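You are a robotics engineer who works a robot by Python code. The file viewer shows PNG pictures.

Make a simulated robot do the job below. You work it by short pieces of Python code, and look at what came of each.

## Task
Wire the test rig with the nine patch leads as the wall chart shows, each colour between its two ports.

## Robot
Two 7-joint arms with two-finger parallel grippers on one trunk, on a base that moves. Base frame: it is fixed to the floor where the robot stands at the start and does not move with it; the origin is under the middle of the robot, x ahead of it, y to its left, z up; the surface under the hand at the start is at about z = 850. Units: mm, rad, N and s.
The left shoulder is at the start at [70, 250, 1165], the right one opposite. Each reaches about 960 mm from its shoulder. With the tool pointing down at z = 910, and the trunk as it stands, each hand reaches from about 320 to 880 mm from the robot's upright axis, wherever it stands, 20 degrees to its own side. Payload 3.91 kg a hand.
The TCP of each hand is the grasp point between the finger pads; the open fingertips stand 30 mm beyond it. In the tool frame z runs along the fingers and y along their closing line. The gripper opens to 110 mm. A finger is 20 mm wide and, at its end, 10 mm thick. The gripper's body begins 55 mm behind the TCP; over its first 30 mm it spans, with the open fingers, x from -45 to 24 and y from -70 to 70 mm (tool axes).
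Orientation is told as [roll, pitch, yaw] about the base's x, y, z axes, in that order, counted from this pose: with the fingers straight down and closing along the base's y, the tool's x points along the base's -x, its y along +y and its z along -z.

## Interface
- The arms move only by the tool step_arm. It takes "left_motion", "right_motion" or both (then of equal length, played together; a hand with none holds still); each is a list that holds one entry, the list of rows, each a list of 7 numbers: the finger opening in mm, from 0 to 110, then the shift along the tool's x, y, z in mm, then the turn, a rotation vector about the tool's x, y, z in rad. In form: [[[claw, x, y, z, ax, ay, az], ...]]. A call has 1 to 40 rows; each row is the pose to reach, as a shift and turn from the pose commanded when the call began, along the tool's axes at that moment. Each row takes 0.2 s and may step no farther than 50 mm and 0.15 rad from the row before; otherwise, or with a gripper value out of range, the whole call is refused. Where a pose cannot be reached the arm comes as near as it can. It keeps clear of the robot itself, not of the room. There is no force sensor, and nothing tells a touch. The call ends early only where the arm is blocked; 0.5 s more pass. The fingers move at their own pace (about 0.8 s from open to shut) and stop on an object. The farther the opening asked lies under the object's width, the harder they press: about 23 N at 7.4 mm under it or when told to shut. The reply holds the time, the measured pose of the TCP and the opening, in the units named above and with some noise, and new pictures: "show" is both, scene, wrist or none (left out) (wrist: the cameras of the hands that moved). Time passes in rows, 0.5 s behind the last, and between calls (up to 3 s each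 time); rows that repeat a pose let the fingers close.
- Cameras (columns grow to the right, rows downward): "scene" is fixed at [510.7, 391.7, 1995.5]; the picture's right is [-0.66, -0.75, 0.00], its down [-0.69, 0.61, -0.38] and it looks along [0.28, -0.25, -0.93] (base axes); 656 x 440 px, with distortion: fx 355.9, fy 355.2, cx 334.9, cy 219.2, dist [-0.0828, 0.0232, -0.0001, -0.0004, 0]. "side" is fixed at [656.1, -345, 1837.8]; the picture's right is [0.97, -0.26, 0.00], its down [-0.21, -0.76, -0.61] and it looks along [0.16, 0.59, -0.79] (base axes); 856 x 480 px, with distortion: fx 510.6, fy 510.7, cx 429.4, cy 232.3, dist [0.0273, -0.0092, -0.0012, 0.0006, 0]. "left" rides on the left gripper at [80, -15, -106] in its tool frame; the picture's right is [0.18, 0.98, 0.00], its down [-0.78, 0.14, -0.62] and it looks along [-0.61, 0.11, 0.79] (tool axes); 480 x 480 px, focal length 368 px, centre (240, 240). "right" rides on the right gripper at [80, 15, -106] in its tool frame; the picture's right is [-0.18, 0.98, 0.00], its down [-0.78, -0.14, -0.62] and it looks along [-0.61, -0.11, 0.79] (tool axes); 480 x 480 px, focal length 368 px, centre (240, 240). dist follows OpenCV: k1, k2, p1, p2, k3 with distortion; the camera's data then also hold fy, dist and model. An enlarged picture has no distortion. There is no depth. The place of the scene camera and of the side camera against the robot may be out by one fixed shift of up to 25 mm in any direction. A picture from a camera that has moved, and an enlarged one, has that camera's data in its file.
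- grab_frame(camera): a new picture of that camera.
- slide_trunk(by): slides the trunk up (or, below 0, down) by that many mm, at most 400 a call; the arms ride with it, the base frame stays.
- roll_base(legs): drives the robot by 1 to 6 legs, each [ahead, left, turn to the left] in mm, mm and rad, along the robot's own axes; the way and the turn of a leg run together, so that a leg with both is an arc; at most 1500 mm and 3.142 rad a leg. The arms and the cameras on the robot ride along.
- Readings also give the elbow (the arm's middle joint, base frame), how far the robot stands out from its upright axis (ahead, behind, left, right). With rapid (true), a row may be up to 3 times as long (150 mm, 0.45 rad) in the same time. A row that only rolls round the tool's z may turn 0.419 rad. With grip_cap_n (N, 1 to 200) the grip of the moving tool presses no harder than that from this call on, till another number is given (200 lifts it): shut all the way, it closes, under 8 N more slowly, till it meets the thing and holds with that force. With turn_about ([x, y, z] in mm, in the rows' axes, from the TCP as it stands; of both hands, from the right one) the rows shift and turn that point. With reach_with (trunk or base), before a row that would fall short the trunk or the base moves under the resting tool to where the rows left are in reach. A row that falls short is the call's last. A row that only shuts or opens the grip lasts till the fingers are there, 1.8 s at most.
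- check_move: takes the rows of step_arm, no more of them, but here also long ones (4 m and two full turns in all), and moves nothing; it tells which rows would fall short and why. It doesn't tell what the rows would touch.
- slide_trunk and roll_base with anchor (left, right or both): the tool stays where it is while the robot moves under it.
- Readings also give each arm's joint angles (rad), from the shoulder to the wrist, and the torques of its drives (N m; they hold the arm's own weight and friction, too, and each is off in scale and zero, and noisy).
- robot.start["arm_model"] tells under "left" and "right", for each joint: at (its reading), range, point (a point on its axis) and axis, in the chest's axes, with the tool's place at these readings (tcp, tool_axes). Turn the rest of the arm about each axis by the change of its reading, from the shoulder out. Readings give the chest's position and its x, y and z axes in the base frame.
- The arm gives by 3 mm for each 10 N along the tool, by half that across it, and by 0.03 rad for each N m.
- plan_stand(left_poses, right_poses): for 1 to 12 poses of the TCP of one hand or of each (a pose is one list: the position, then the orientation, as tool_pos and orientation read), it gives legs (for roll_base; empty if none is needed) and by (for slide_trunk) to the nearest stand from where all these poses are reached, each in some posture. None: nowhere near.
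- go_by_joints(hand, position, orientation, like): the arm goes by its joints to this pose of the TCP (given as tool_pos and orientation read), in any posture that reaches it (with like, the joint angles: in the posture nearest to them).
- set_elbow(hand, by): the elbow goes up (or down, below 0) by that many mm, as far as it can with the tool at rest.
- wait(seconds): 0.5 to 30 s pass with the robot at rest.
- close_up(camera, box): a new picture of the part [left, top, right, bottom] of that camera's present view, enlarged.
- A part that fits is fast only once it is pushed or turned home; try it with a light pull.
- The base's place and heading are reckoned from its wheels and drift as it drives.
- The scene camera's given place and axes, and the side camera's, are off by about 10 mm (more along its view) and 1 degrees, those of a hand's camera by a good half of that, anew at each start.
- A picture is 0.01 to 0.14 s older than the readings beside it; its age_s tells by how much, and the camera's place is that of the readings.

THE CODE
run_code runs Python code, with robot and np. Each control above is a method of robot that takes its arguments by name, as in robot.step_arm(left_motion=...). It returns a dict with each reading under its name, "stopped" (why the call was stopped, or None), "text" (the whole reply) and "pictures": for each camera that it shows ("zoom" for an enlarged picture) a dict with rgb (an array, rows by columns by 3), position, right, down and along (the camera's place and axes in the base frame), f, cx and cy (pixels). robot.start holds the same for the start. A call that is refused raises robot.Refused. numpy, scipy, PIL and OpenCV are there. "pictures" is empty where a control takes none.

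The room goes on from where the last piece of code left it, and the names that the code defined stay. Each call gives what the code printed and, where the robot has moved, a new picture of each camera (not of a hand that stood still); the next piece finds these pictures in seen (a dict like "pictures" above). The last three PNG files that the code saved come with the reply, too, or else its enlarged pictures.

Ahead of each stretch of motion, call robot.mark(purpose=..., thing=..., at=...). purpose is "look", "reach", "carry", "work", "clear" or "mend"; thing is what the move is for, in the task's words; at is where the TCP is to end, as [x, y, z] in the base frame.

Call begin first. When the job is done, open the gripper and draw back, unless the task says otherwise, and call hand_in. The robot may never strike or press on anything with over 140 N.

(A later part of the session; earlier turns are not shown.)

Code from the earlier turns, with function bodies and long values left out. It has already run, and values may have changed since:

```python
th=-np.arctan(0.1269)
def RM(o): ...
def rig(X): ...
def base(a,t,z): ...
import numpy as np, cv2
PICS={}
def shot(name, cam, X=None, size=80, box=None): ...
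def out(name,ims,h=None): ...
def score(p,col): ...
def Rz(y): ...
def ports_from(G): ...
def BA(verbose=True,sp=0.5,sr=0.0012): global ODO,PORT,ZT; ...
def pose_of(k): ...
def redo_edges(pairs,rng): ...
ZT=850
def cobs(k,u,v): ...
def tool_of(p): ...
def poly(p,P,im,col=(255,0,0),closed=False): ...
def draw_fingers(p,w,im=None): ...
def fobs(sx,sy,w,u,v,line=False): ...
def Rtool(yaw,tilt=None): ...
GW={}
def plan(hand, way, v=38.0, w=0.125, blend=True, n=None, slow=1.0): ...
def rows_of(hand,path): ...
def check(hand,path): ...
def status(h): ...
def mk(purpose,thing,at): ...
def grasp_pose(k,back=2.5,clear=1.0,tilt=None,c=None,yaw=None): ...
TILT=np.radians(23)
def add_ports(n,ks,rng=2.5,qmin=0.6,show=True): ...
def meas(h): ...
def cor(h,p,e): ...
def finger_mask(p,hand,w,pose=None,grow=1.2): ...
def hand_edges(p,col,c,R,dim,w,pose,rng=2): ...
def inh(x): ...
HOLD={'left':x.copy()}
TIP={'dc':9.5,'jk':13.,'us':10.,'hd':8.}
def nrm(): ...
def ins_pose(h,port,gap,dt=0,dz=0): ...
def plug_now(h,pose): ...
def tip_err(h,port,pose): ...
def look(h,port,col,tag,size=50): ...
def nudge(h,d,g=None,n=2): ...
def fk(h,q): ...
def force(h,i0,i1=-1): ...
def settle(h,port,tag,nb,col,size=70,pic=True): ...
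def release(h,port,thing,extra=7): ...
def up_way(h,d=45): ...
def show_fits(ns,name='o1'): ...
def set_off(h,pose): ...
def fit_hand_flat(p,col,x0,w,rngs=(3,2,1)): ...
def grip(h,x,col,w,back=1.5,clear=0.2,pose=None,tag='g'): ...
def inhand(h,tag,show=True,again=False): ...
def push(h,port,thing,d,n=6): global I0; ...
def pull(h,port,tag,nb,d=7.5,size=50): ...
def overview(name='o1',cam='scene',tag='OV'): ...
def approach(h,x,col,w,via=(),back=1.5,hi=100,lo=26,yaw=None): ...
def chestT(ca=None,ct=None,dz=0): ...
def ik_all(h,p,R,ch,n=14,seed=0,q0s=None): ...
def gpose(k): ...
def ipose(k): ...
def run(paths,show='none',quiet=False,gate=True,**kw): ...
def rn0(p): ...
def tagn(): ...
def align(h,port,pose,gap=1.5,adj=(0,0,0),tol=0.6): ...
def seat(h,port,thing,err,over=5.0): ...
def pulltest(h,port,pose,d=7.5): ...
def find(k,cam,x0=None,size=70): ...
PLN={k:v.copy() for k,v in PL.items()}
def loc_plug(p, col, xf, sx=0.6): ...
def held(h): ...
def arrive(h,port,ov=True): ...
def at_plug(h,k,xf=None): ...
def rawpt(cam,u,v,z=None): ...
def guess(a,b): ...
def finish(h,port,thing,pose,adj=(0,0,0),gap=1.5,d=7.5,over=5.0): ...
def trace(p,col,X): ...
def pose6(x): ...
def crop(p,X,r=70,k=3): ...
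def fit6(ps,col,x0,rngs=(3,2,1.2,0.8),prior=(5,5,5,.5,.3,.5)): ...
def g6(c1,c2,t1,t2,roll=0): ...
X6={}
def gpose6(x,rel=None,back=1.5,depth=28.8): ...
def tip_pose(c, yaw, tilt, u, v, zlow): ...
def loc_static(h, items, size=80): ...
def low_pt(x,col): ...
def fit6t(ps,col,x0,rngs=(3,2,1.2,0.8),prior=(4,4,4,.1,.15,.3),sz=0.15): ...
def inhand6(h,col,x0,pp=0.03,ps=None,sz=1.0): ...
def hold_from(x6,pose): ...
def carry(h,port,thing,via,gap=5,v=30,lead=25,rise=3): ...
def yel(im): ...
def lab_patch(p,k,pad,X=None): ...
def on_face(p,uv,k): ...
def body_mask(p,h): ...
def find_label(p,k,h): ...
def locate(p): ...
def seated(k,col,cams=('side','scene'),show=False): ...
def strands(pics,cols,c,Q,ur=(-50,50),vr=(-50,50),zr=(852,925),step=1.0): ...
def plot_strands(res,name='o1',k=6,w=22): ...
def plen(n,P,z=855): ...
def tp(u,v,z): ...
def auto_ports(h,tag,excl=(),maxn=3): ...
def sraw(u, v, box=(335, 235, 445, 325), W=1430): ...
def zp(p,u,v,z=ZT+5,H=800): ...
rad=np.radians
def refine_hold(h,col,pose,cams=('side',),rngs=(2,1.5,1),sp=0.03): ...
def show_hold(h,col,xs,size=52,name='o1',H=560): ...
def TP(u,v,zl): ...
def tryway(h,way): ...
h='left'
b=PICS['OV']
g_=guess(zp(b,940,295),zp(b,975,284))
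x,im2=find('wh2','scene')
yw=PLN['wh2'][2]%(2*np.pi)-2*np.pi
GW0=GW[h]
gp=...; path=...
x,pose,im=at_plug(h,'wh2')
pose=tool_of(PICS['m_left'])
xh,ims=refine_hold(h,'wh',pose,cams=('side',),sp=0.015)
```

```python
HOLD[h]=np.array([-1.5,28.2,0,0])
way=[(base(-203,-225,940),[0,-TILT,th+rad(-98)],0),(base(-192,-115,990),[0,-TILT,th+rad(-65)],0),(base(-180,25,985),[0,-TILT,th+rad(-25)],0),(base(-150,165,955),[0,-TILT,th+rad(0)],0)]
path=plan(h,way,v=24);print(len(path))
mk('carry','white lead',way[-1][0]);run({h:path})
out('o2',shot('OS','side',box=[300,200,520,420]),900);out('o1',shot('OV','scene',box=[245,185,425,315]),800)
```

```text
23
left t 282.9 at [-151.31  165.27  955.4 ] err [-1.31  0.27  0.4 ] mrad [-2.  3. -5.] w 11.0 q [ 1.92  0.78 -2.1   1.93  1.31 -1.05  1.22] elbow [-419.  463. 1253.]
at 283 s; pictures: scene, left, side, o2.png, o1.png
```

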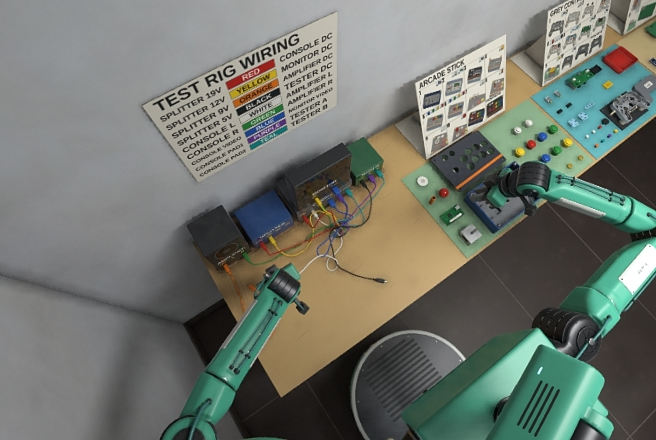

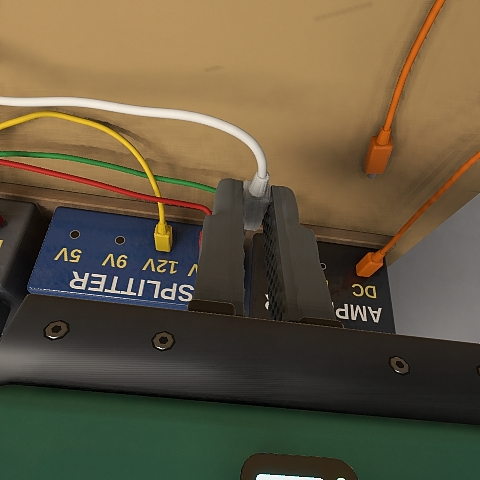

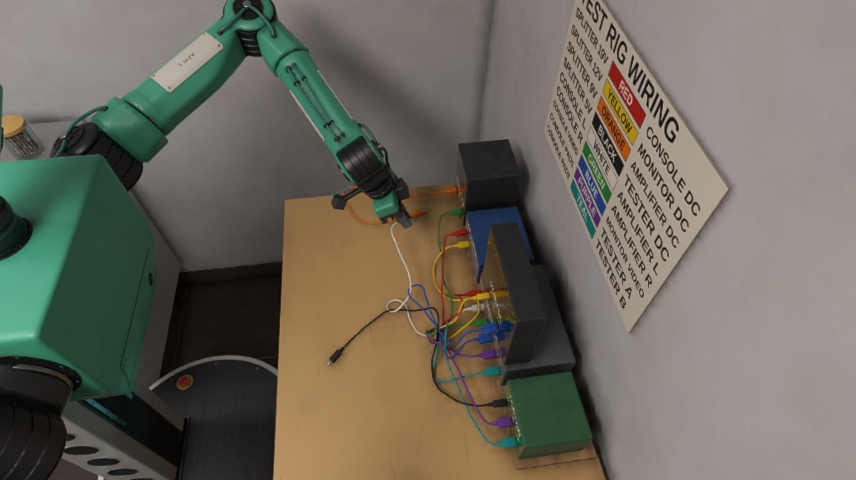

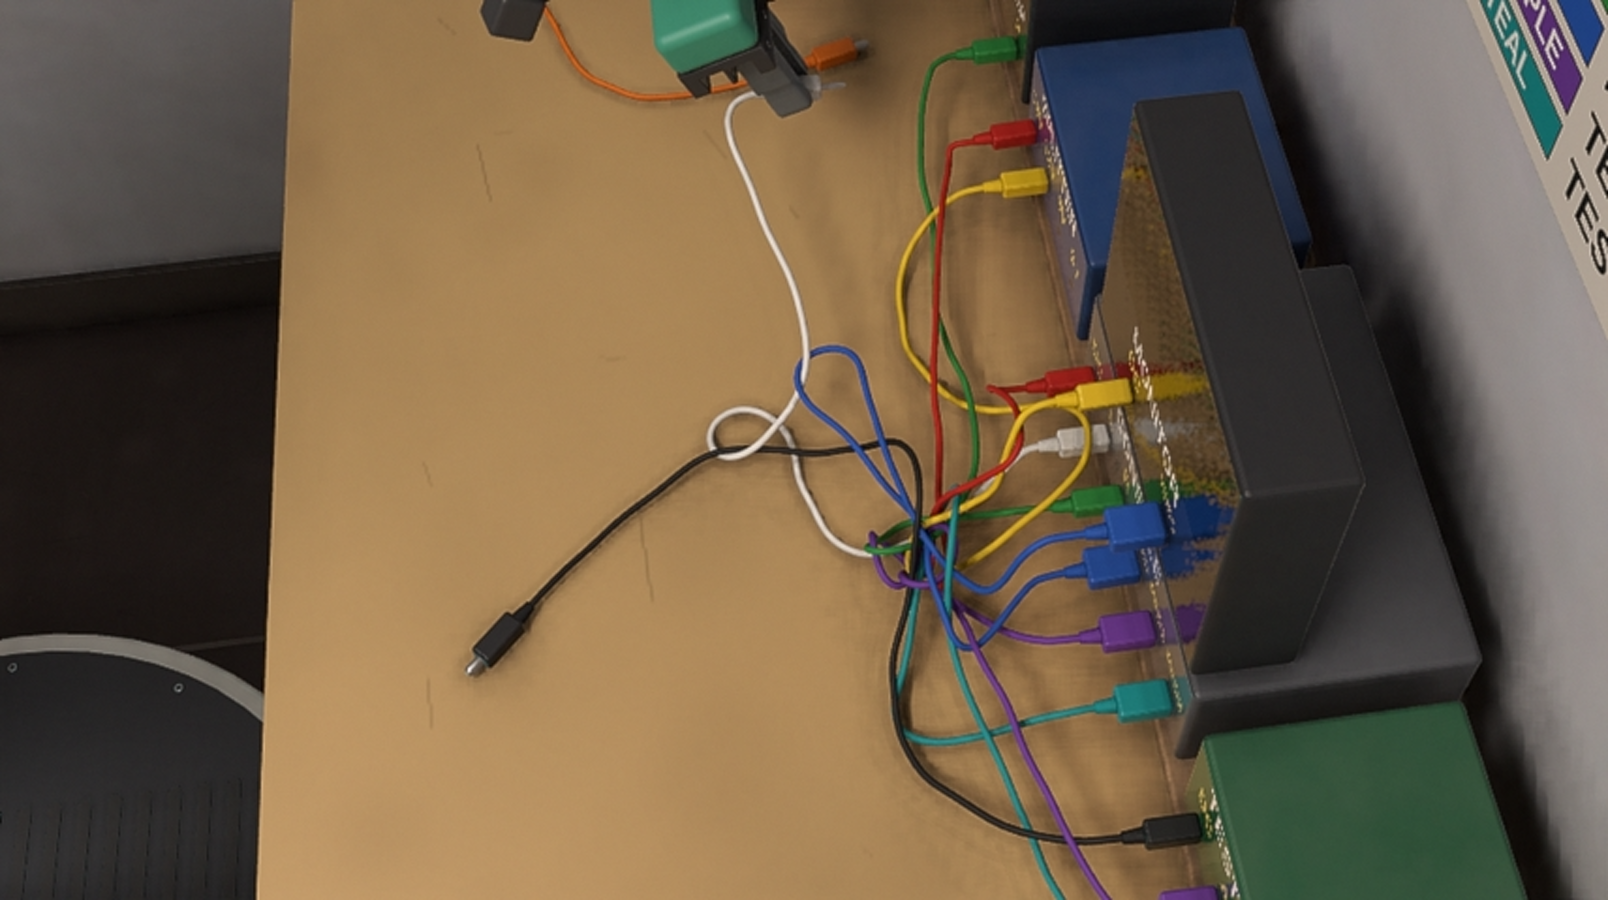

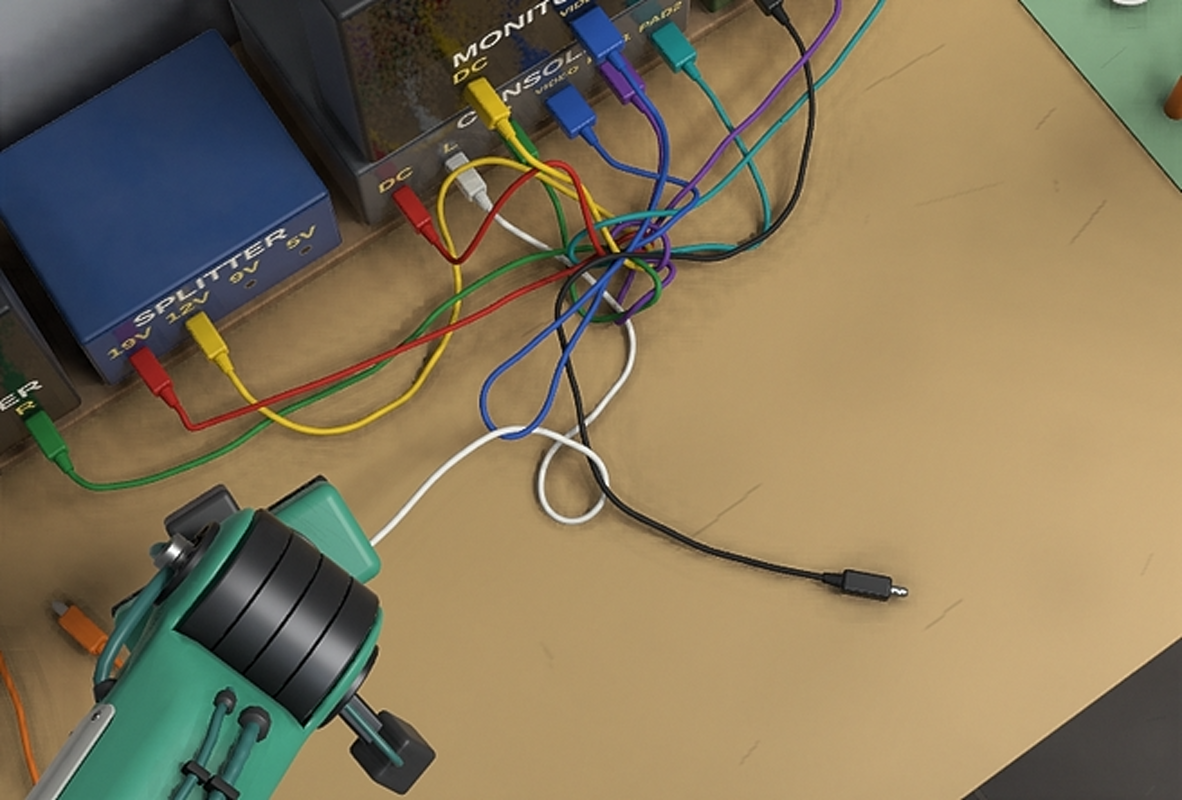

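```python
path,ip=carry(h,'amp_L','white lead',[(base(-115,232,945),th)],gap=5,lead=16,rise=4,v=14)
print(len(path));mk('carry','white lead',ip);run({h:path})
pose=arrive(h,'amp_L',ov=False);out('o2',shot('OS','side',box=[300,200,520,420]),900);out('o3',shot('OV','scene',box=[245,185,425,315]),800)
```

```text
14
left t 286.3 at [-49.52 248.85 914.1 ] err [-1.02  0.86 -0.25] mrad [-1.  4.  2.] w 11.0 q [ 1.8   0.77 -2.1   1.55  1.43 -0.92  0.86] elbow [-405.  455. 1222.]
ports []
labels [('amp_R', 0.96, [0.4, -0.6]), ('sp19', 0.86, [0.6, -1.3])]
tip err [-5.67  0.56  0.86] [-0.1   0.2   0.06]
true-cmd [-0.58  0.07  0.7 ]
at 286 s; pictures: scene, left, side, o1.png, o2.png, o3.png
```

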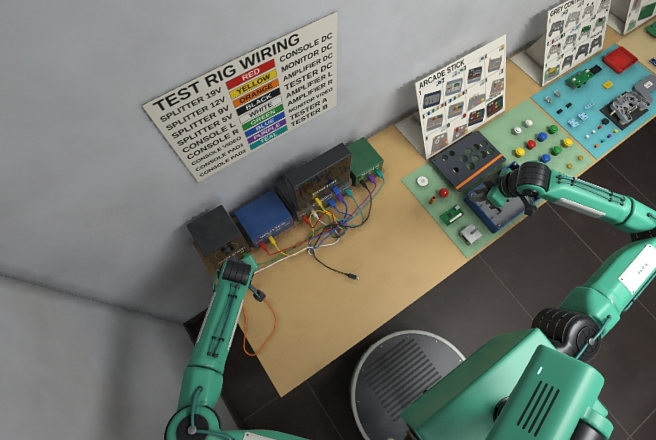

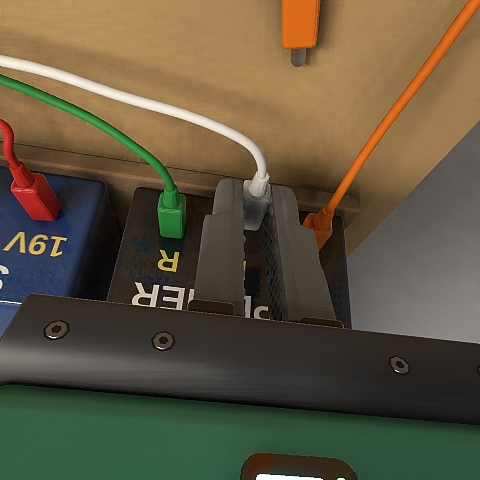

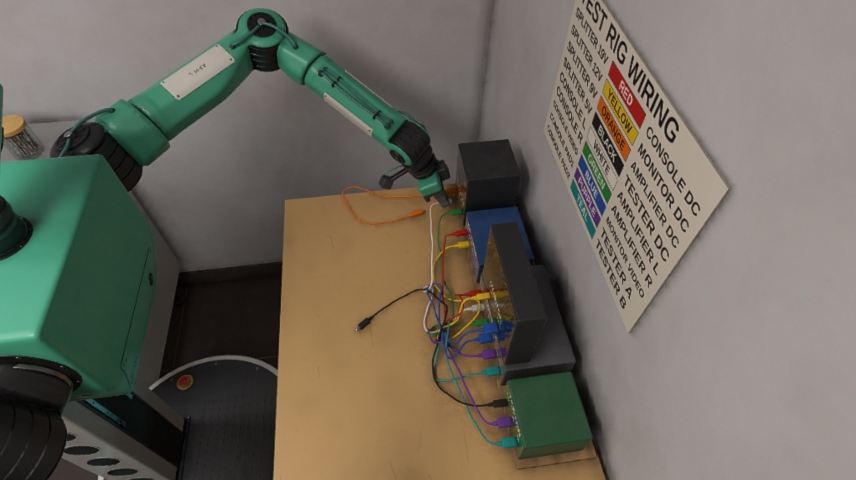

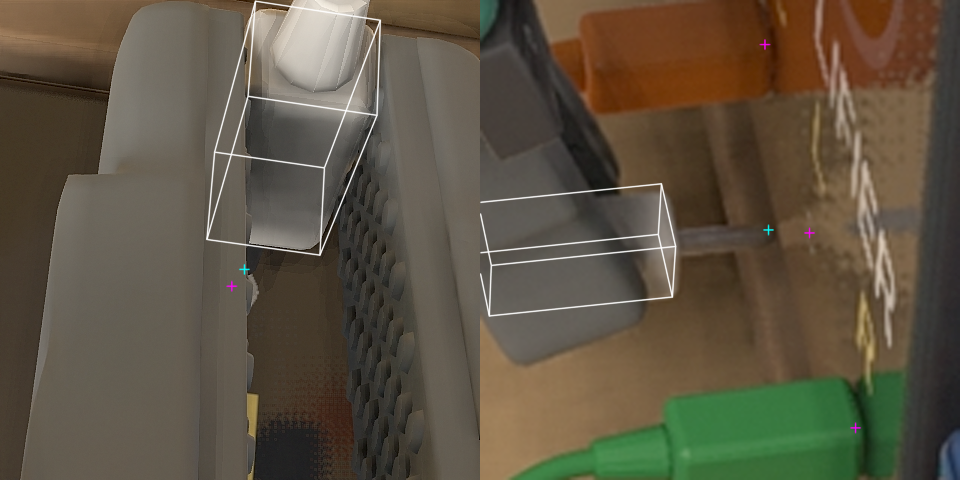

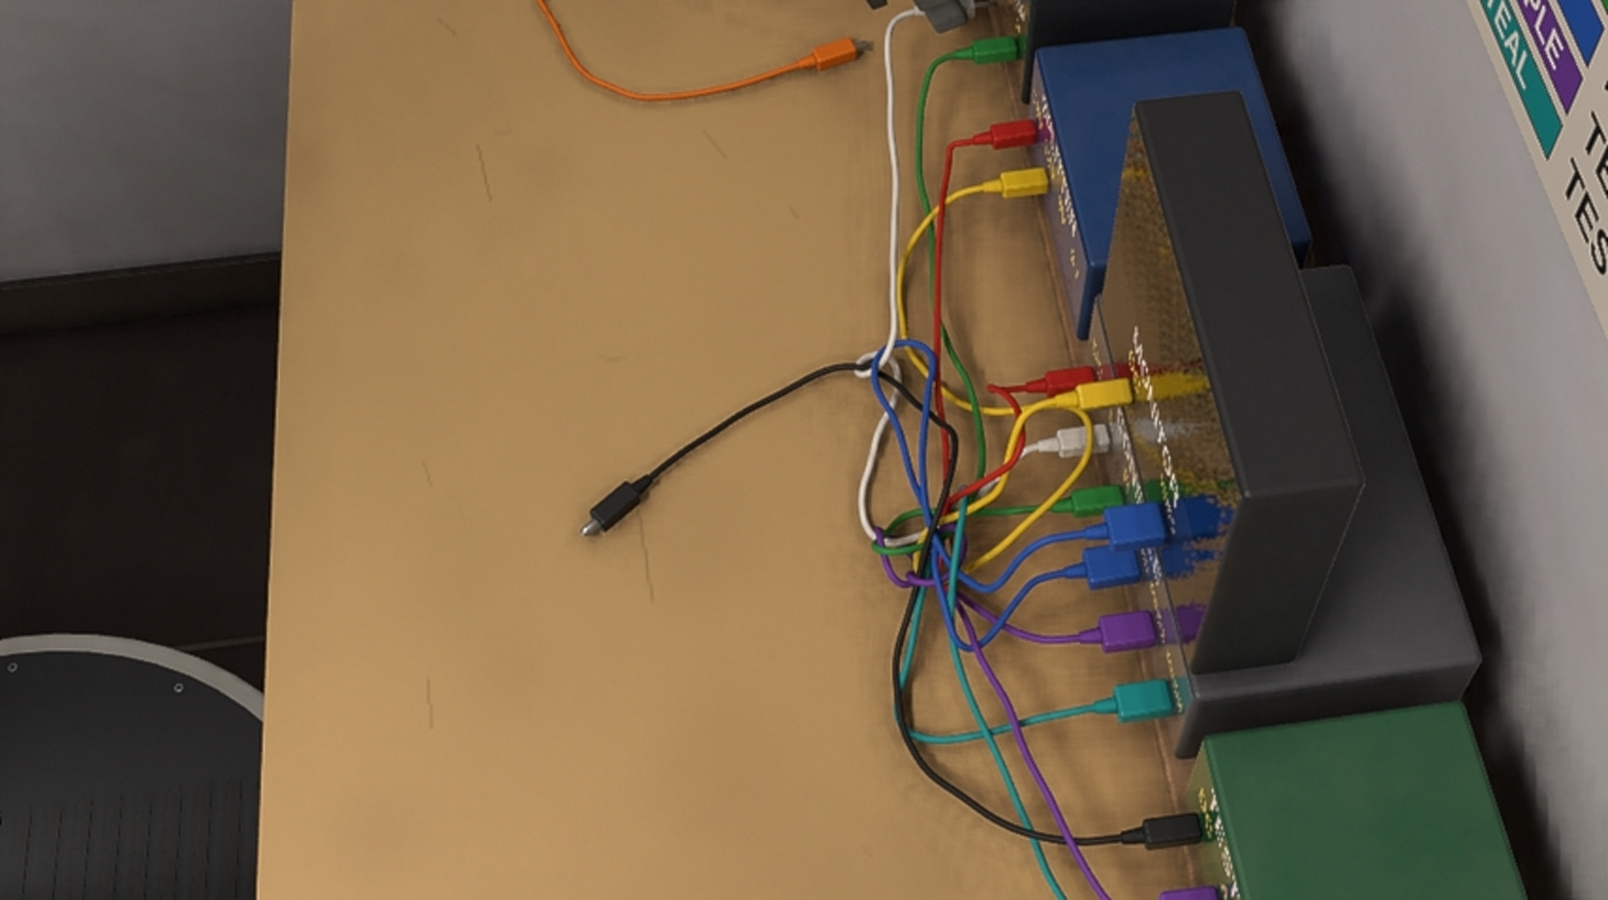

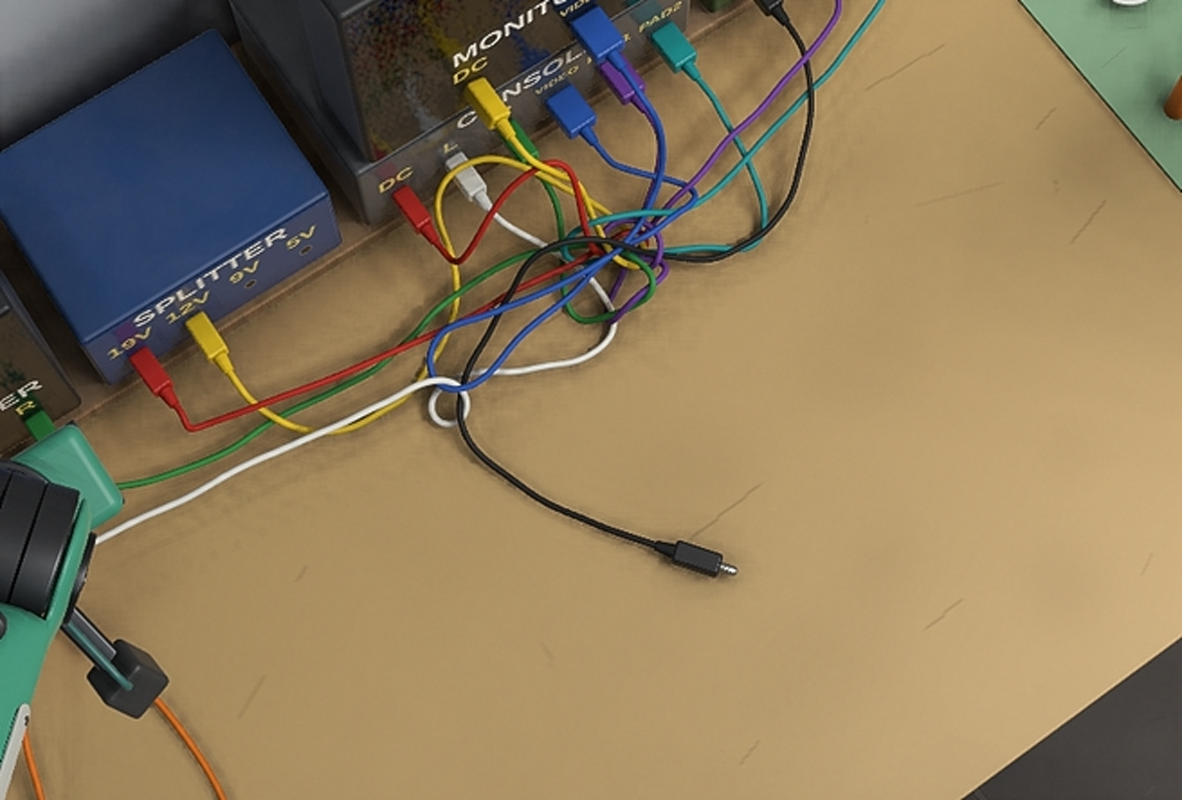

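```python
adj=np.array([0,-0.2,-0.35])
pose,err,ok=align(h,'amp_L',pose,gap=1.6,adj=adj);pose=look(h,'amp_L',None,tagn())
```

```text
ports []
labels [('amp_R', 0.95, [0.3, 0.3]), ('sp19', 0.85, [0.6, -0.4])]
at mouth [-2.03  0.33  0.49]
tip err [-2.03  0.53  0.84] [-0.08  0.2   0.05]
at 287 s; pictures: scene, left, side, o1.png
```

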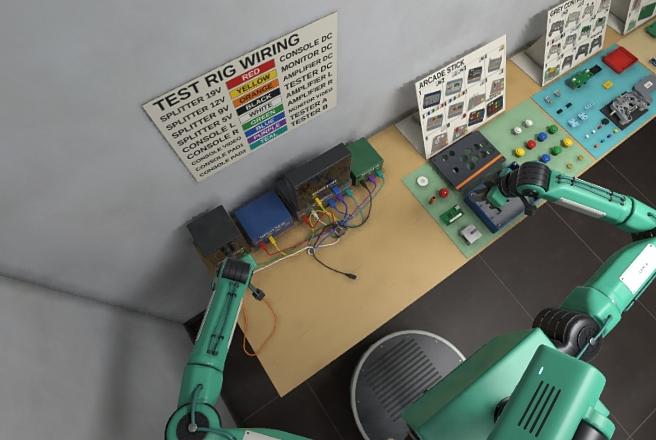

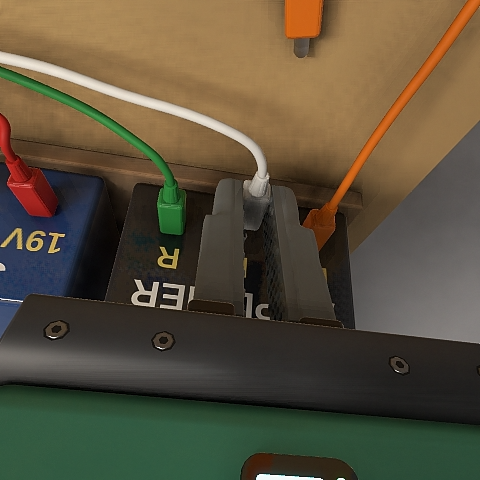

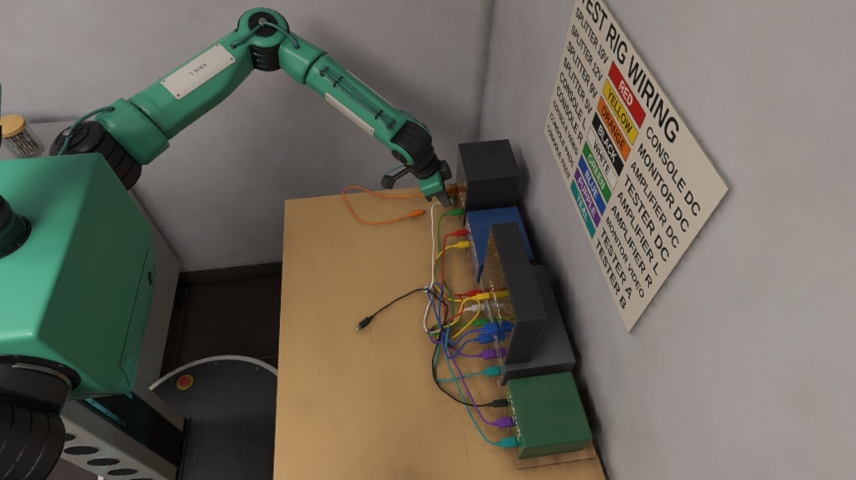

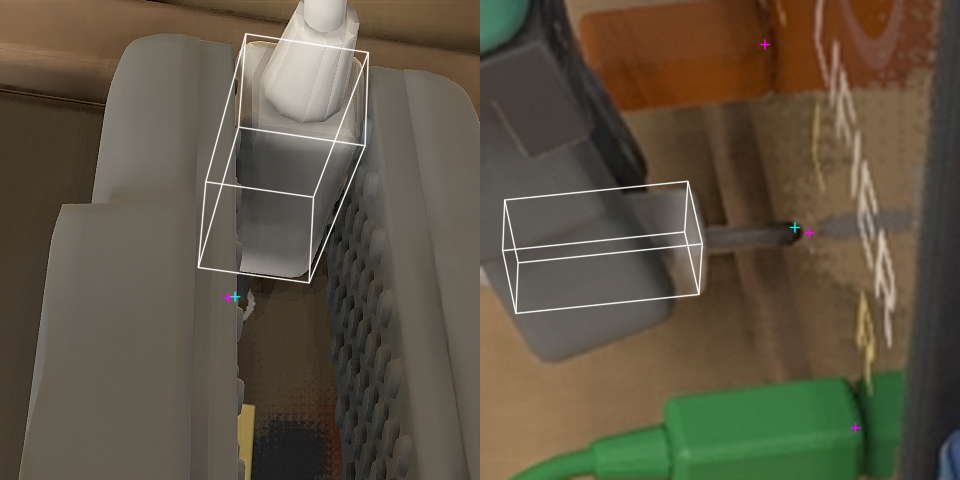

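```python
pose=seat(h,'amp_L','white lead',np.array([-1.8,0.35,0.6]))
if tip_err(h,'amp_L',pose)[0][0]>TIP['jk']-1.4: print(pulltest(h,'amp_L',pose,9))
out('o3',shot('OV','scene',box=[225,215,385,345]),800)
```

```text
left t 288.8 at [-28.59 247.57 913.1 ] err [-4.96  0.2  -0.14] mrad [ 2. 15.  2.] w 11.0 q [ 1.77  0.72 -2.09  1.45  1.49 -0.92  0.8 ] elbow [-389.  446. 1216.]
force [16.    0.34 -0.91]
ports []
labels [('amp_DC', 0.88, [-0.2, -1.2]), ('amp_R', 0.94, [0.4, -0.2]), ('sp19', 0.84, [1.2, -0.9])]
tip err [13.59  0.32  0.26] [-0.03  0.81  0.12]
true-cmd [-5.92  0.44  1.62]
ports []
labels [('amp_DC', 0.89, [-0.4, -1.5]), ('amp_R', 0.94, [-0.2, -0.6]), ('sp19', 0.84, [0.4, -1.3])]
pull force [-4.54 -3.08  0.06] depth 13.6 -> 13.6 true-cmd [2.79 0.41 1.27]
True
at 289 s; pictures: scene, left, side, o1.png, o3.png
```

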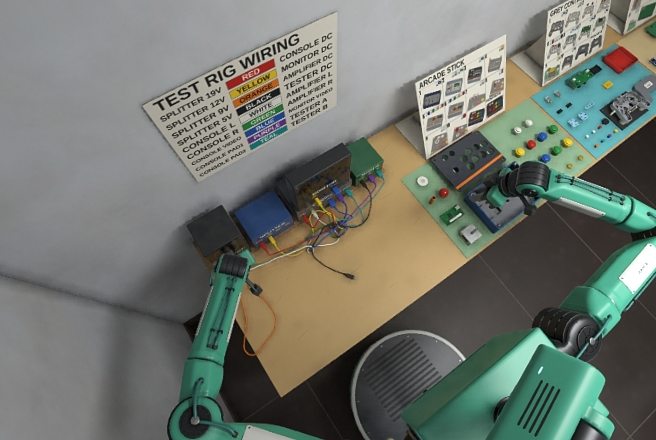

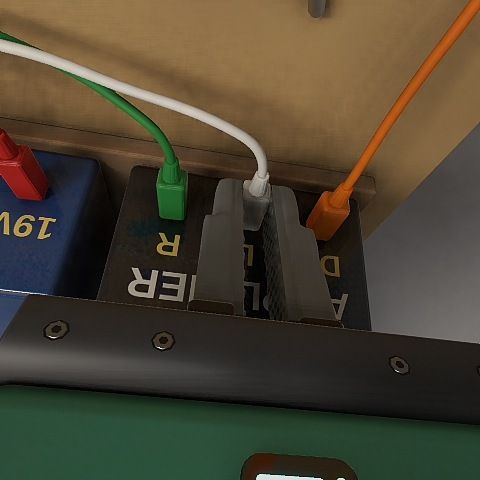

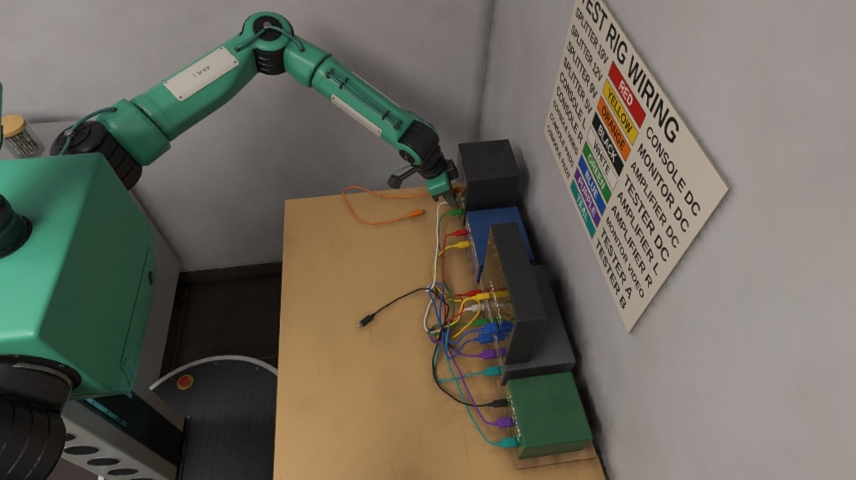

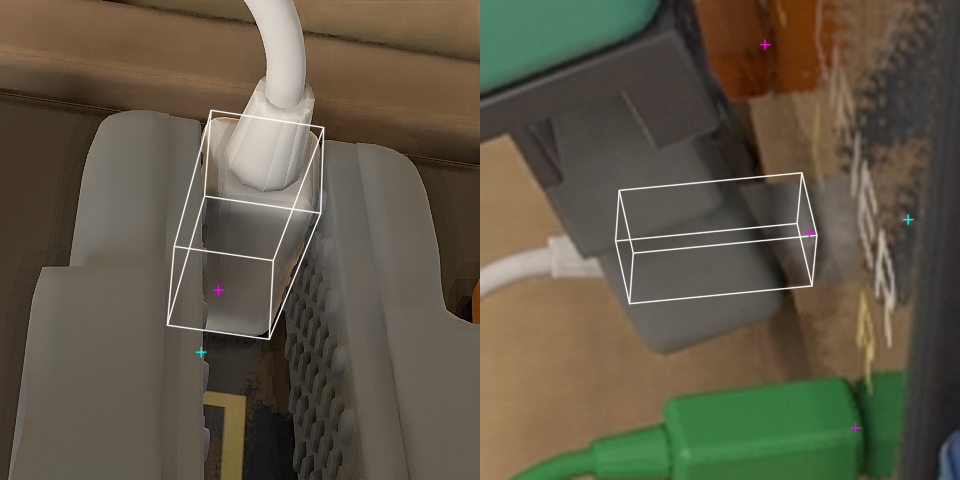

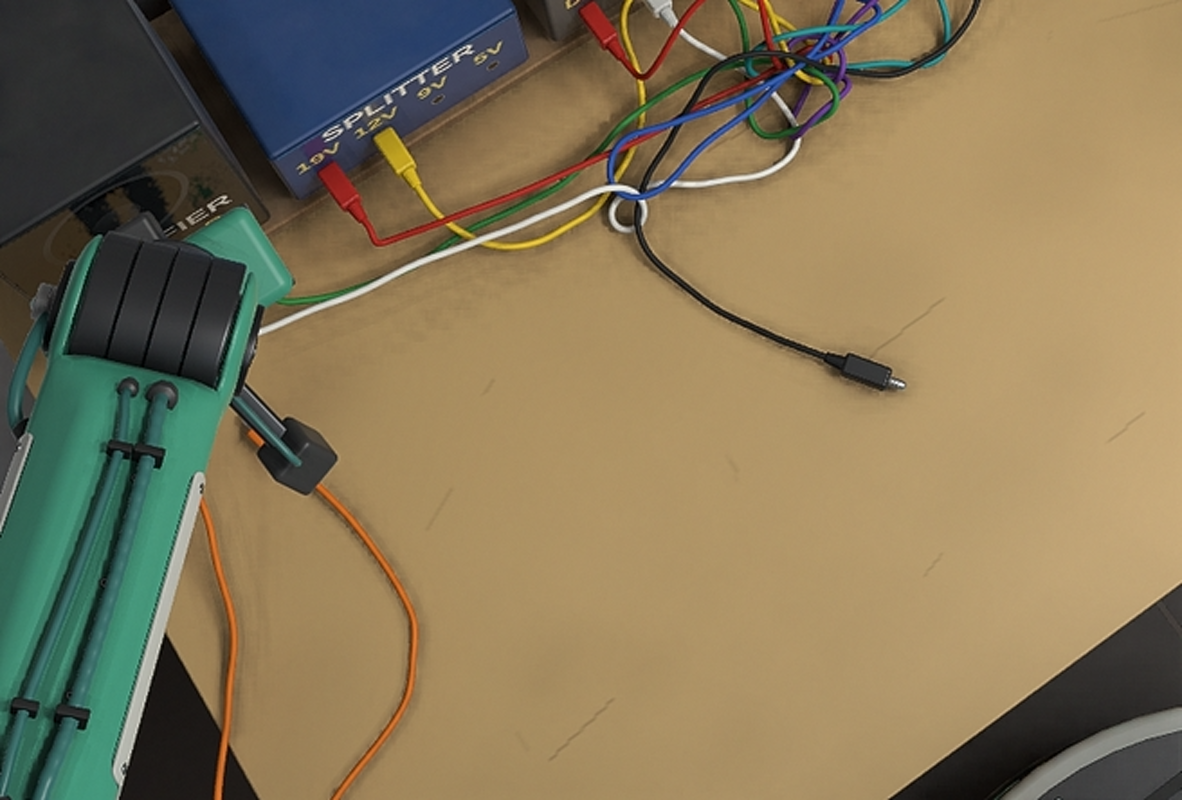

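```python
x_=X6['or2'];PLN['or2']=np.r_[x_[:2],x_[5]];x,im=find('or2','side')
release(h,'amp_L','white lead',8)
gp,ge,zg=grasp_pose(None,back=1.5,clear=0.2,c=np.r_[x[:2],ZT+5.2],yaw=x[2]);Rg=RM(ge)
path=plan(h,[up_way(h,42),(base(-105,246,962),[0,-TILT,th+rad(9)],22),(gp-Rg[:,2]*50,ge,22),(gp-Rg[:,2]*26,ge,22)],v=26)
print(len(path),[rig(q[0]).round(0).tolist() for q in path]);mk('reach','orange lead',gp);run({h:path})
x,pose,im=at_plug(h,'or2');out('o1',[im],560)
```

```text
or [-107.39  248.62  856.56] yaw 14.7 moved [ 0.09 -0.04] n 47 res 0.22
10 [[-33.0, 247.0, 919.0], [-38.0, 247.0, 935.0], [-49.0, 247.0, 952.0], [-70.0, 247.0, 958.0], [-93.0, 246.0, 961.0], [-114.0, 245.0, 960.0], [-131.0, 242.0, 945.0], [-138.0, 240.0, 926.0], [-133.0, 242.0, 911.0], [-130.0, 243.0, 907.0]]
left t 292.2 at [-127.33  244.01  906.1 ] err [ 2.22  1.22 -0.92] mrad [3. 2. 3.] w 21.1 q [ 1.85  0.84 -2.16  1.83  1.23 -1.03  1.37] elbow [-429.  479. 1231.]
or [-108.05  249.41  856.56] yaw 14.9 moved [-0.55  0.87] n 48 res 0.4
plug [-107.7   249.08  856.56] 14.6 rn [ 0.54 -0.3   0.18] true-cmd [ 2.17  0.69 -0.87]
at 292 s; pictures: scene, left, side, o1.png
```

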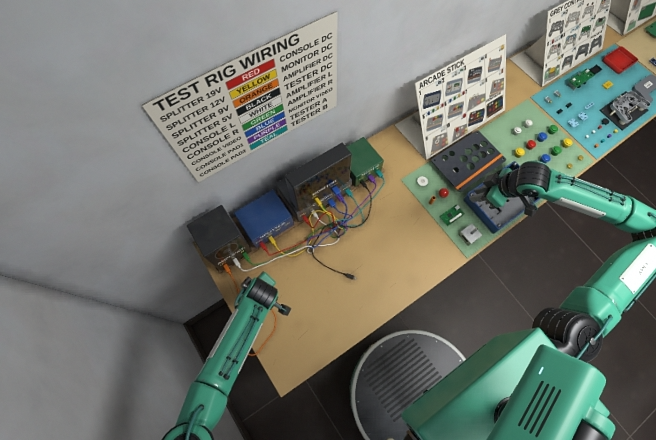

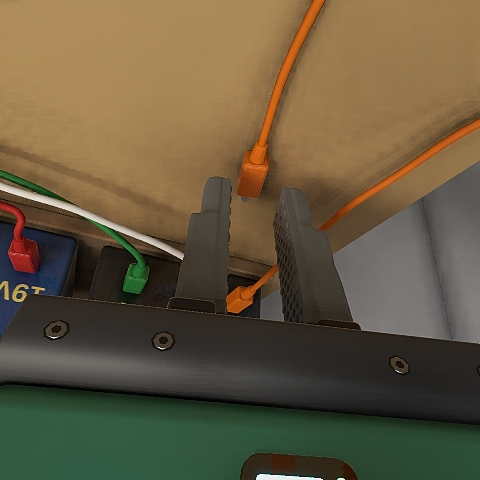

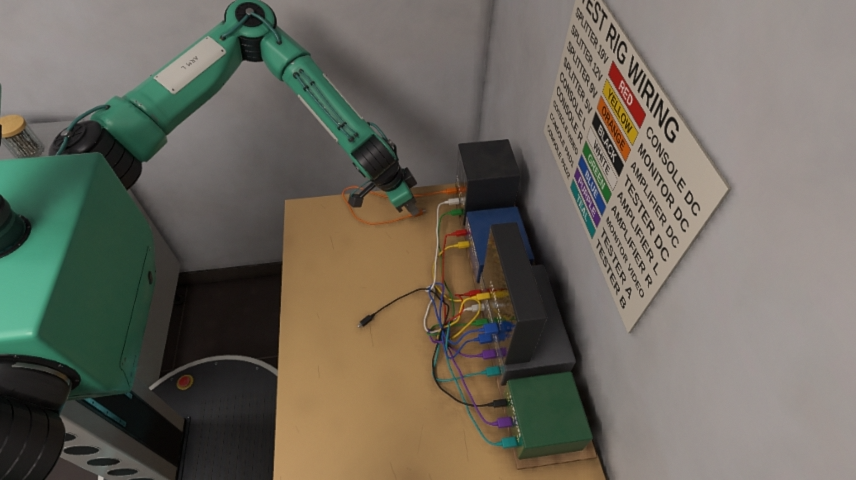

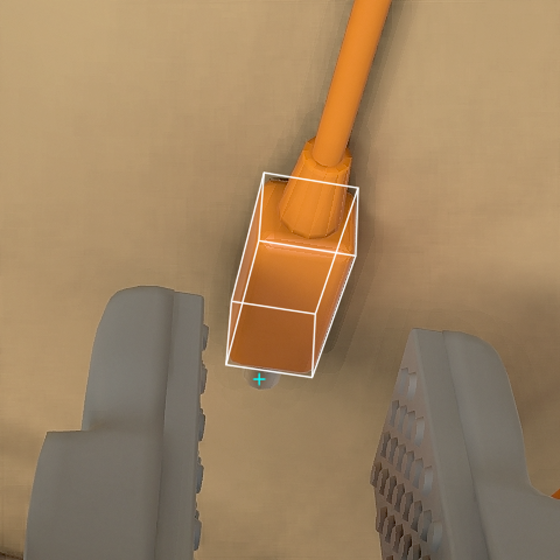

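```python
grip(h,x,'or',21,pose=pose,clear=-0.4,back=2.2)
r_=held(h);show_hold(h,'or',[HOLD[h]],name='o2',H=480)
c_=base(-50,62,880);ps=[shot(tagn(),'side',c_,150),shot(tagn(),'scene',c_,150)]
res=strands(ps,['ye','wh','gr','re','bl'],c_,Rz(th));plot_strands(res,w=11);out('o3',ps,500)
```

```text
left t 294.0 at [-122.45  246.04  882.6 ] err [ 0.21  0.98 -0.76] mrad [1. 2. 0.] w 11.0 q [ 1.76  0.85 -2.12  1.79  1.18 -1.02  1.35] elbow [-426.  480. 1209.]
ports []
hand-target [-0.97  0.83 -0.07] cl [-2.71 -0.96 29.26]
hold [-1.38 28.67 -0.   -0.  ] 5 0.61
at 294 s; pictures: scene, left, side, o2.png, o1.png, o3.png
```

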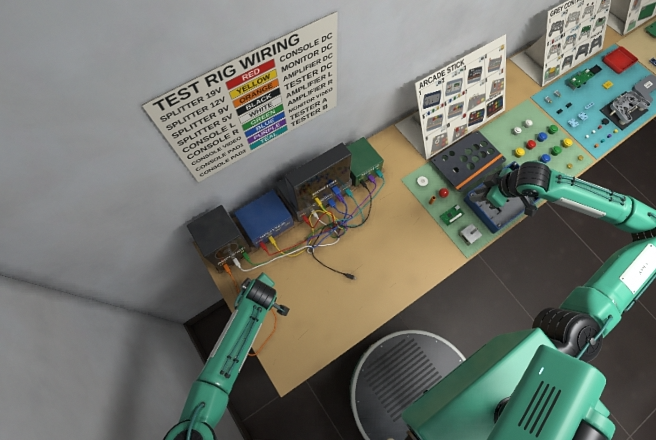

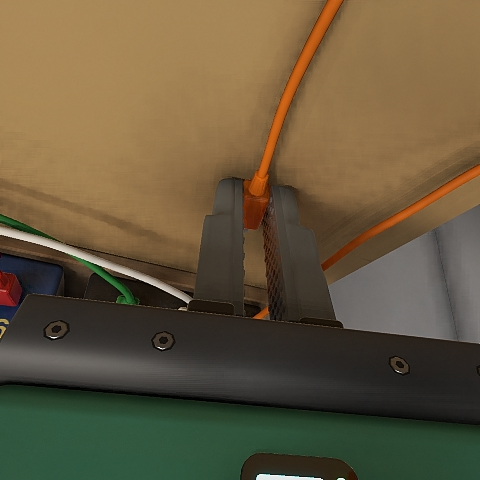

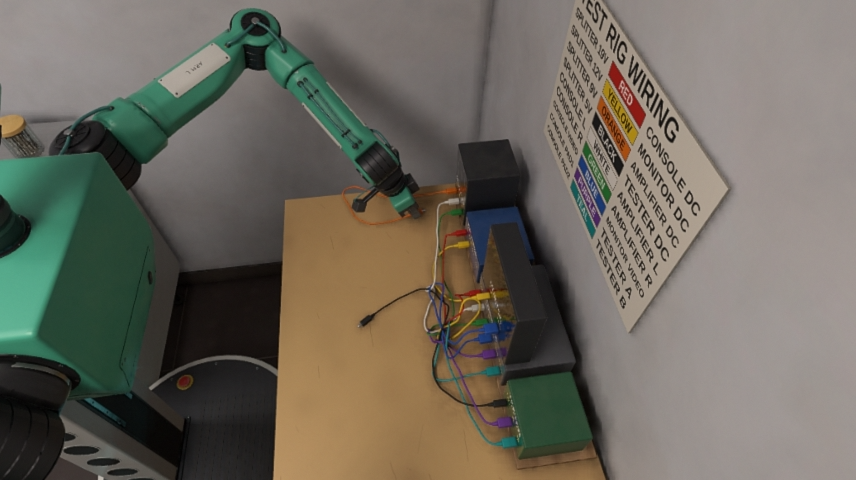

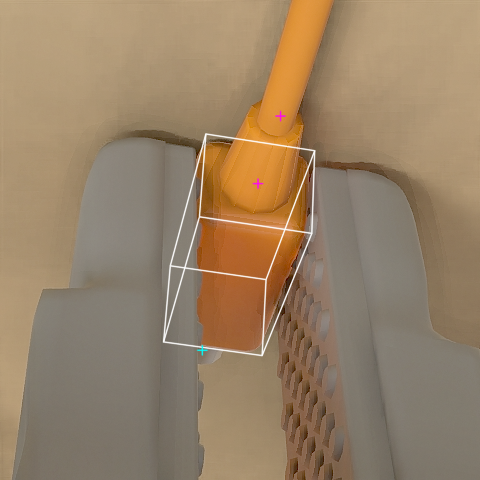

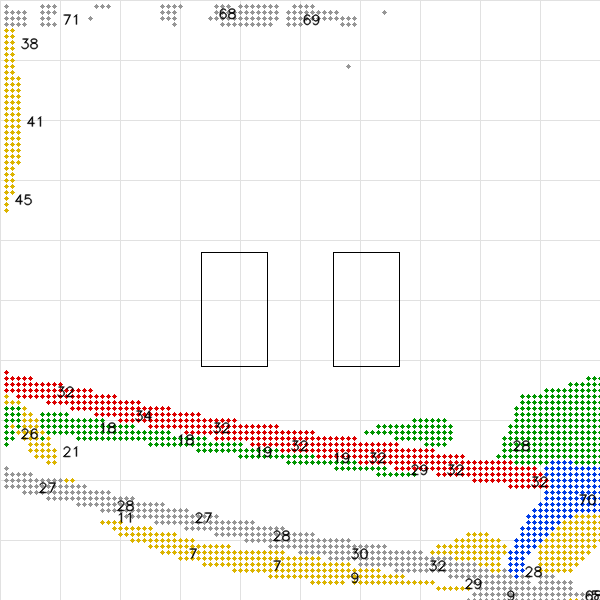

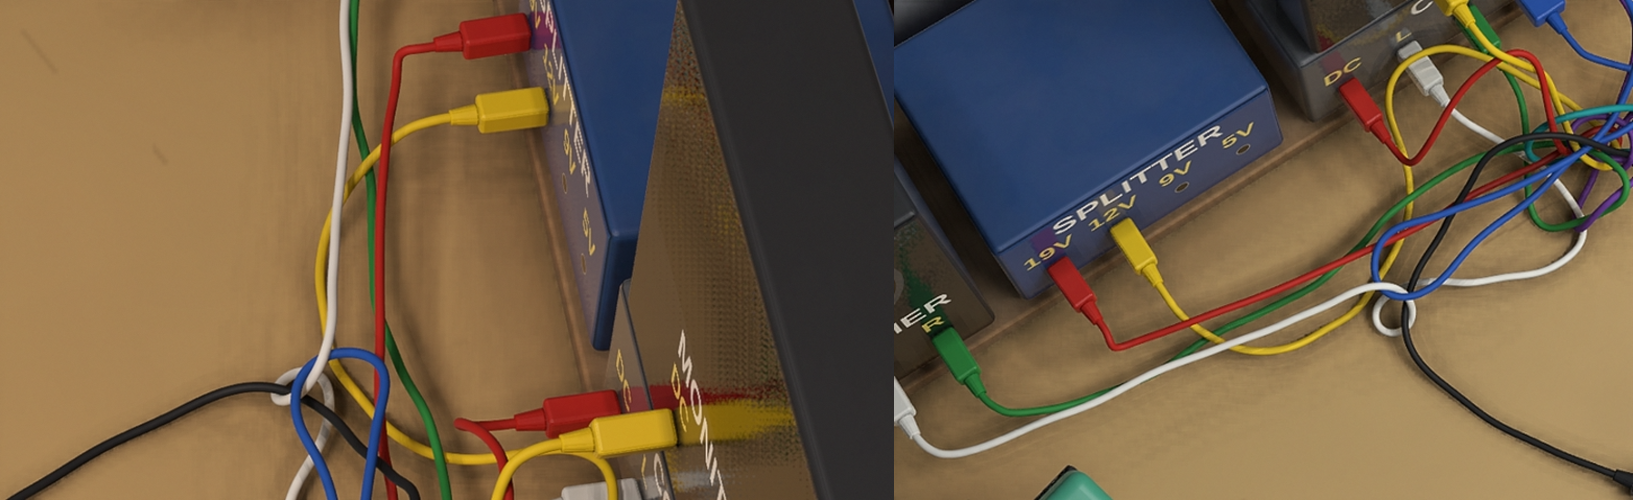

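```python
HOLD[h]=np.array([-1.7,28.8,0,0])
path,ip=carry(h,'sp9','orange lead',[(base(-125,232,928),th+rad(12)),(base(-122,150,962),th+rad(3)),(base(-82,86,952),th)],gap=4.5,lead=9,rise=8)
print(len(path));mk('carry','orange lead',ip);run({h:path})
pose=arrive(h,'sp9')
```

```text
12
left t 296.7 at [-42.12  80.94 915.  ] err [1.14 0.26 0.18] mrad [-0. -1.  0.] w 11.0 q [ 1.74  0.47 -2.01  1.5   1.37 -1.01  1.13] elbow [-336.  359. 1216.]
ports [('sp5', 0.9, [0.2, -0.0])]
labels [('sp19', 0.87, [0.0, -0.4]), ('sp5', 0.99, [0.0, 0.0]), ('con_DC', 0.92, [0.2, -0.3])]
tip err [-2.96  1.15  1.21] [ 0.02 -0.05 -0.04]
true-cmd [1.52 0.67 0.88]
at 297 s; pictures: scene, left, side, o1.png, o2.png
```

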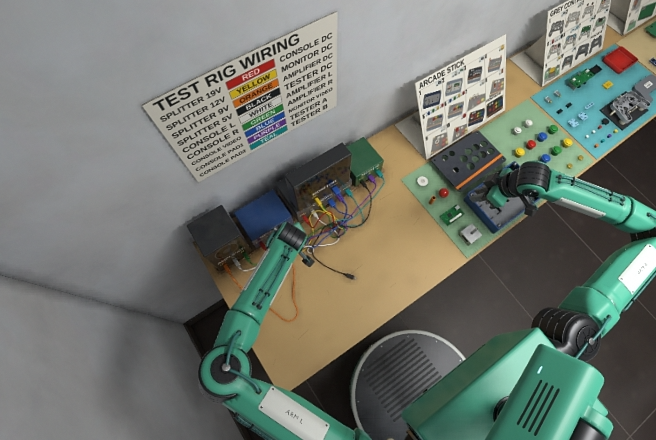

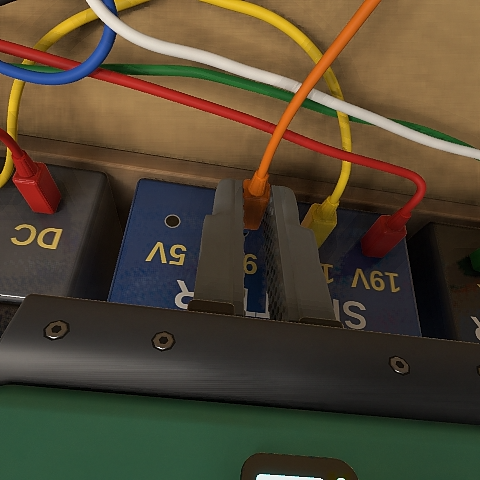

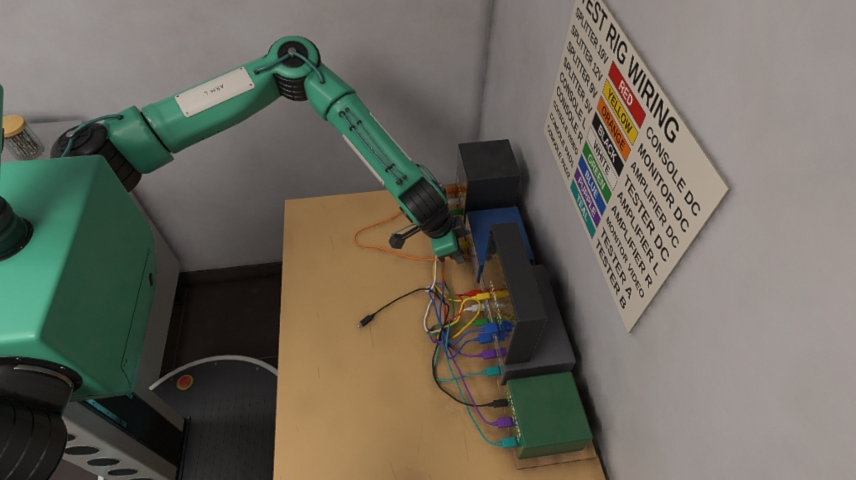

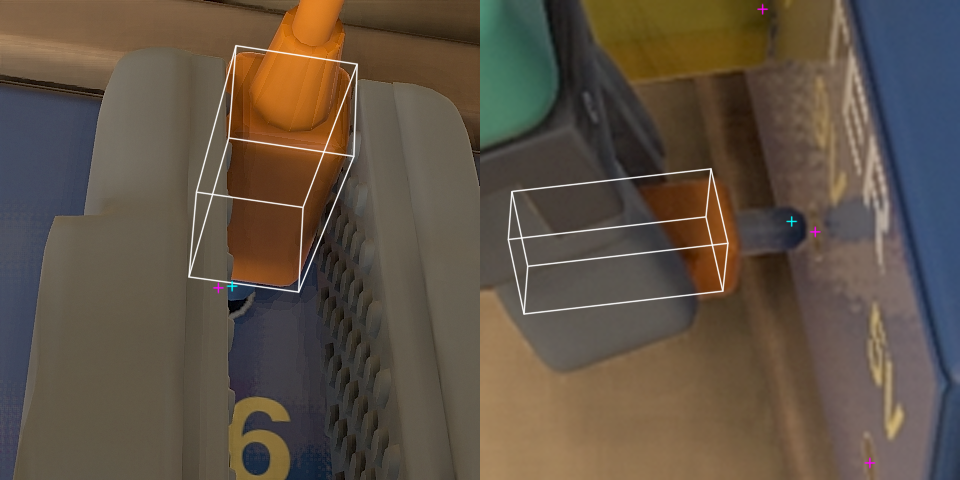

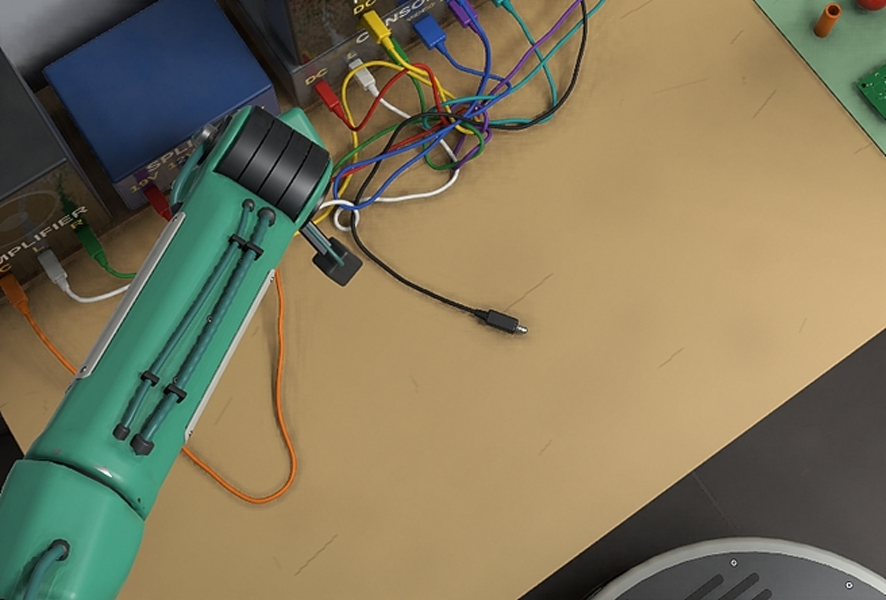

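```python
HOLD[h]=np.array([-2.3,29.8,0,0]);e_=tip_err(h,'sp9',pose)[0];print(e_)
pose=seat(h,'sp9','orange lead',np.array([-1.7,1.2,0.5]))
if tip_err(h,'sp9',pose)[0][0]>TIP['dc']-1.2: print(pulltest(h,'sp9',pose,9))
b=PICS['OV'];PLN['bk2']=guess(zp(b,502,322,H=600),zp(b,522,330,H=600))
C_=np.r_[PLN['bk2'][:2],ZT+5.3];ps=[shot(tagn(),'scene',C_,130),shot(tagn(),'side',C_,130)]
X6['bk2'],ims=fit6t(ps,'bk',np.r_[C_,0,0,PLN['bk2'][2]],rngs=(4,3,2,1.2,0.8));out('o2',ims,480)
```

```text
[-2.01  1.15  0.52]
left t 298.2 at [-30.12  80.85 915.5 ] err [-3.05  1.31  1.18] mrad [1. 8. 0.] w 11.0 q [ 1.73  0.45 -2.    1.44  1.4  -1.02  1.09] elbow [-333.  349. 1208.]
force [10.1  -2.05 -3.57]
ports [('sp5', 0.9, [-0.1, -0.5])]
labels [('sp19', 0.86, [-0.3, -0.8]), ('sp12', 0.85, [-0.3, -0.9]), ('sp5', 0.98, [0.0, 0.0]), ('con_DC', 0.91, [0.3, -0.2])]
tip err [8.77 0.11 0.39] [ 0.17  0.47 -0.04]
true-cmd [-3.66  0.74  1.57]
ports [('sp5', 0.89, [-0.1, -0.3])]
labels [('sp19', 0.86, [-0.8, -0.8]), ('sp12', 0.85, [-0.6, -0.9]), ('sp5', 0.99, [0.0, -0.2]), ('con_DC', 0.91, [0.4, -0.3])]
pull force [-9.58 -0.65 -3.24] depth 8.8 -> 8.5 true-cmd [4.62 0.87 0.96]
True
bk [-251.62  -31.85  856.78] roll pitch yaw [   3.8    0.  -145.5] [44, 29] above bench 5.4
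at 299 s; pictures: scene, left, side, o1.png, o2.png
```

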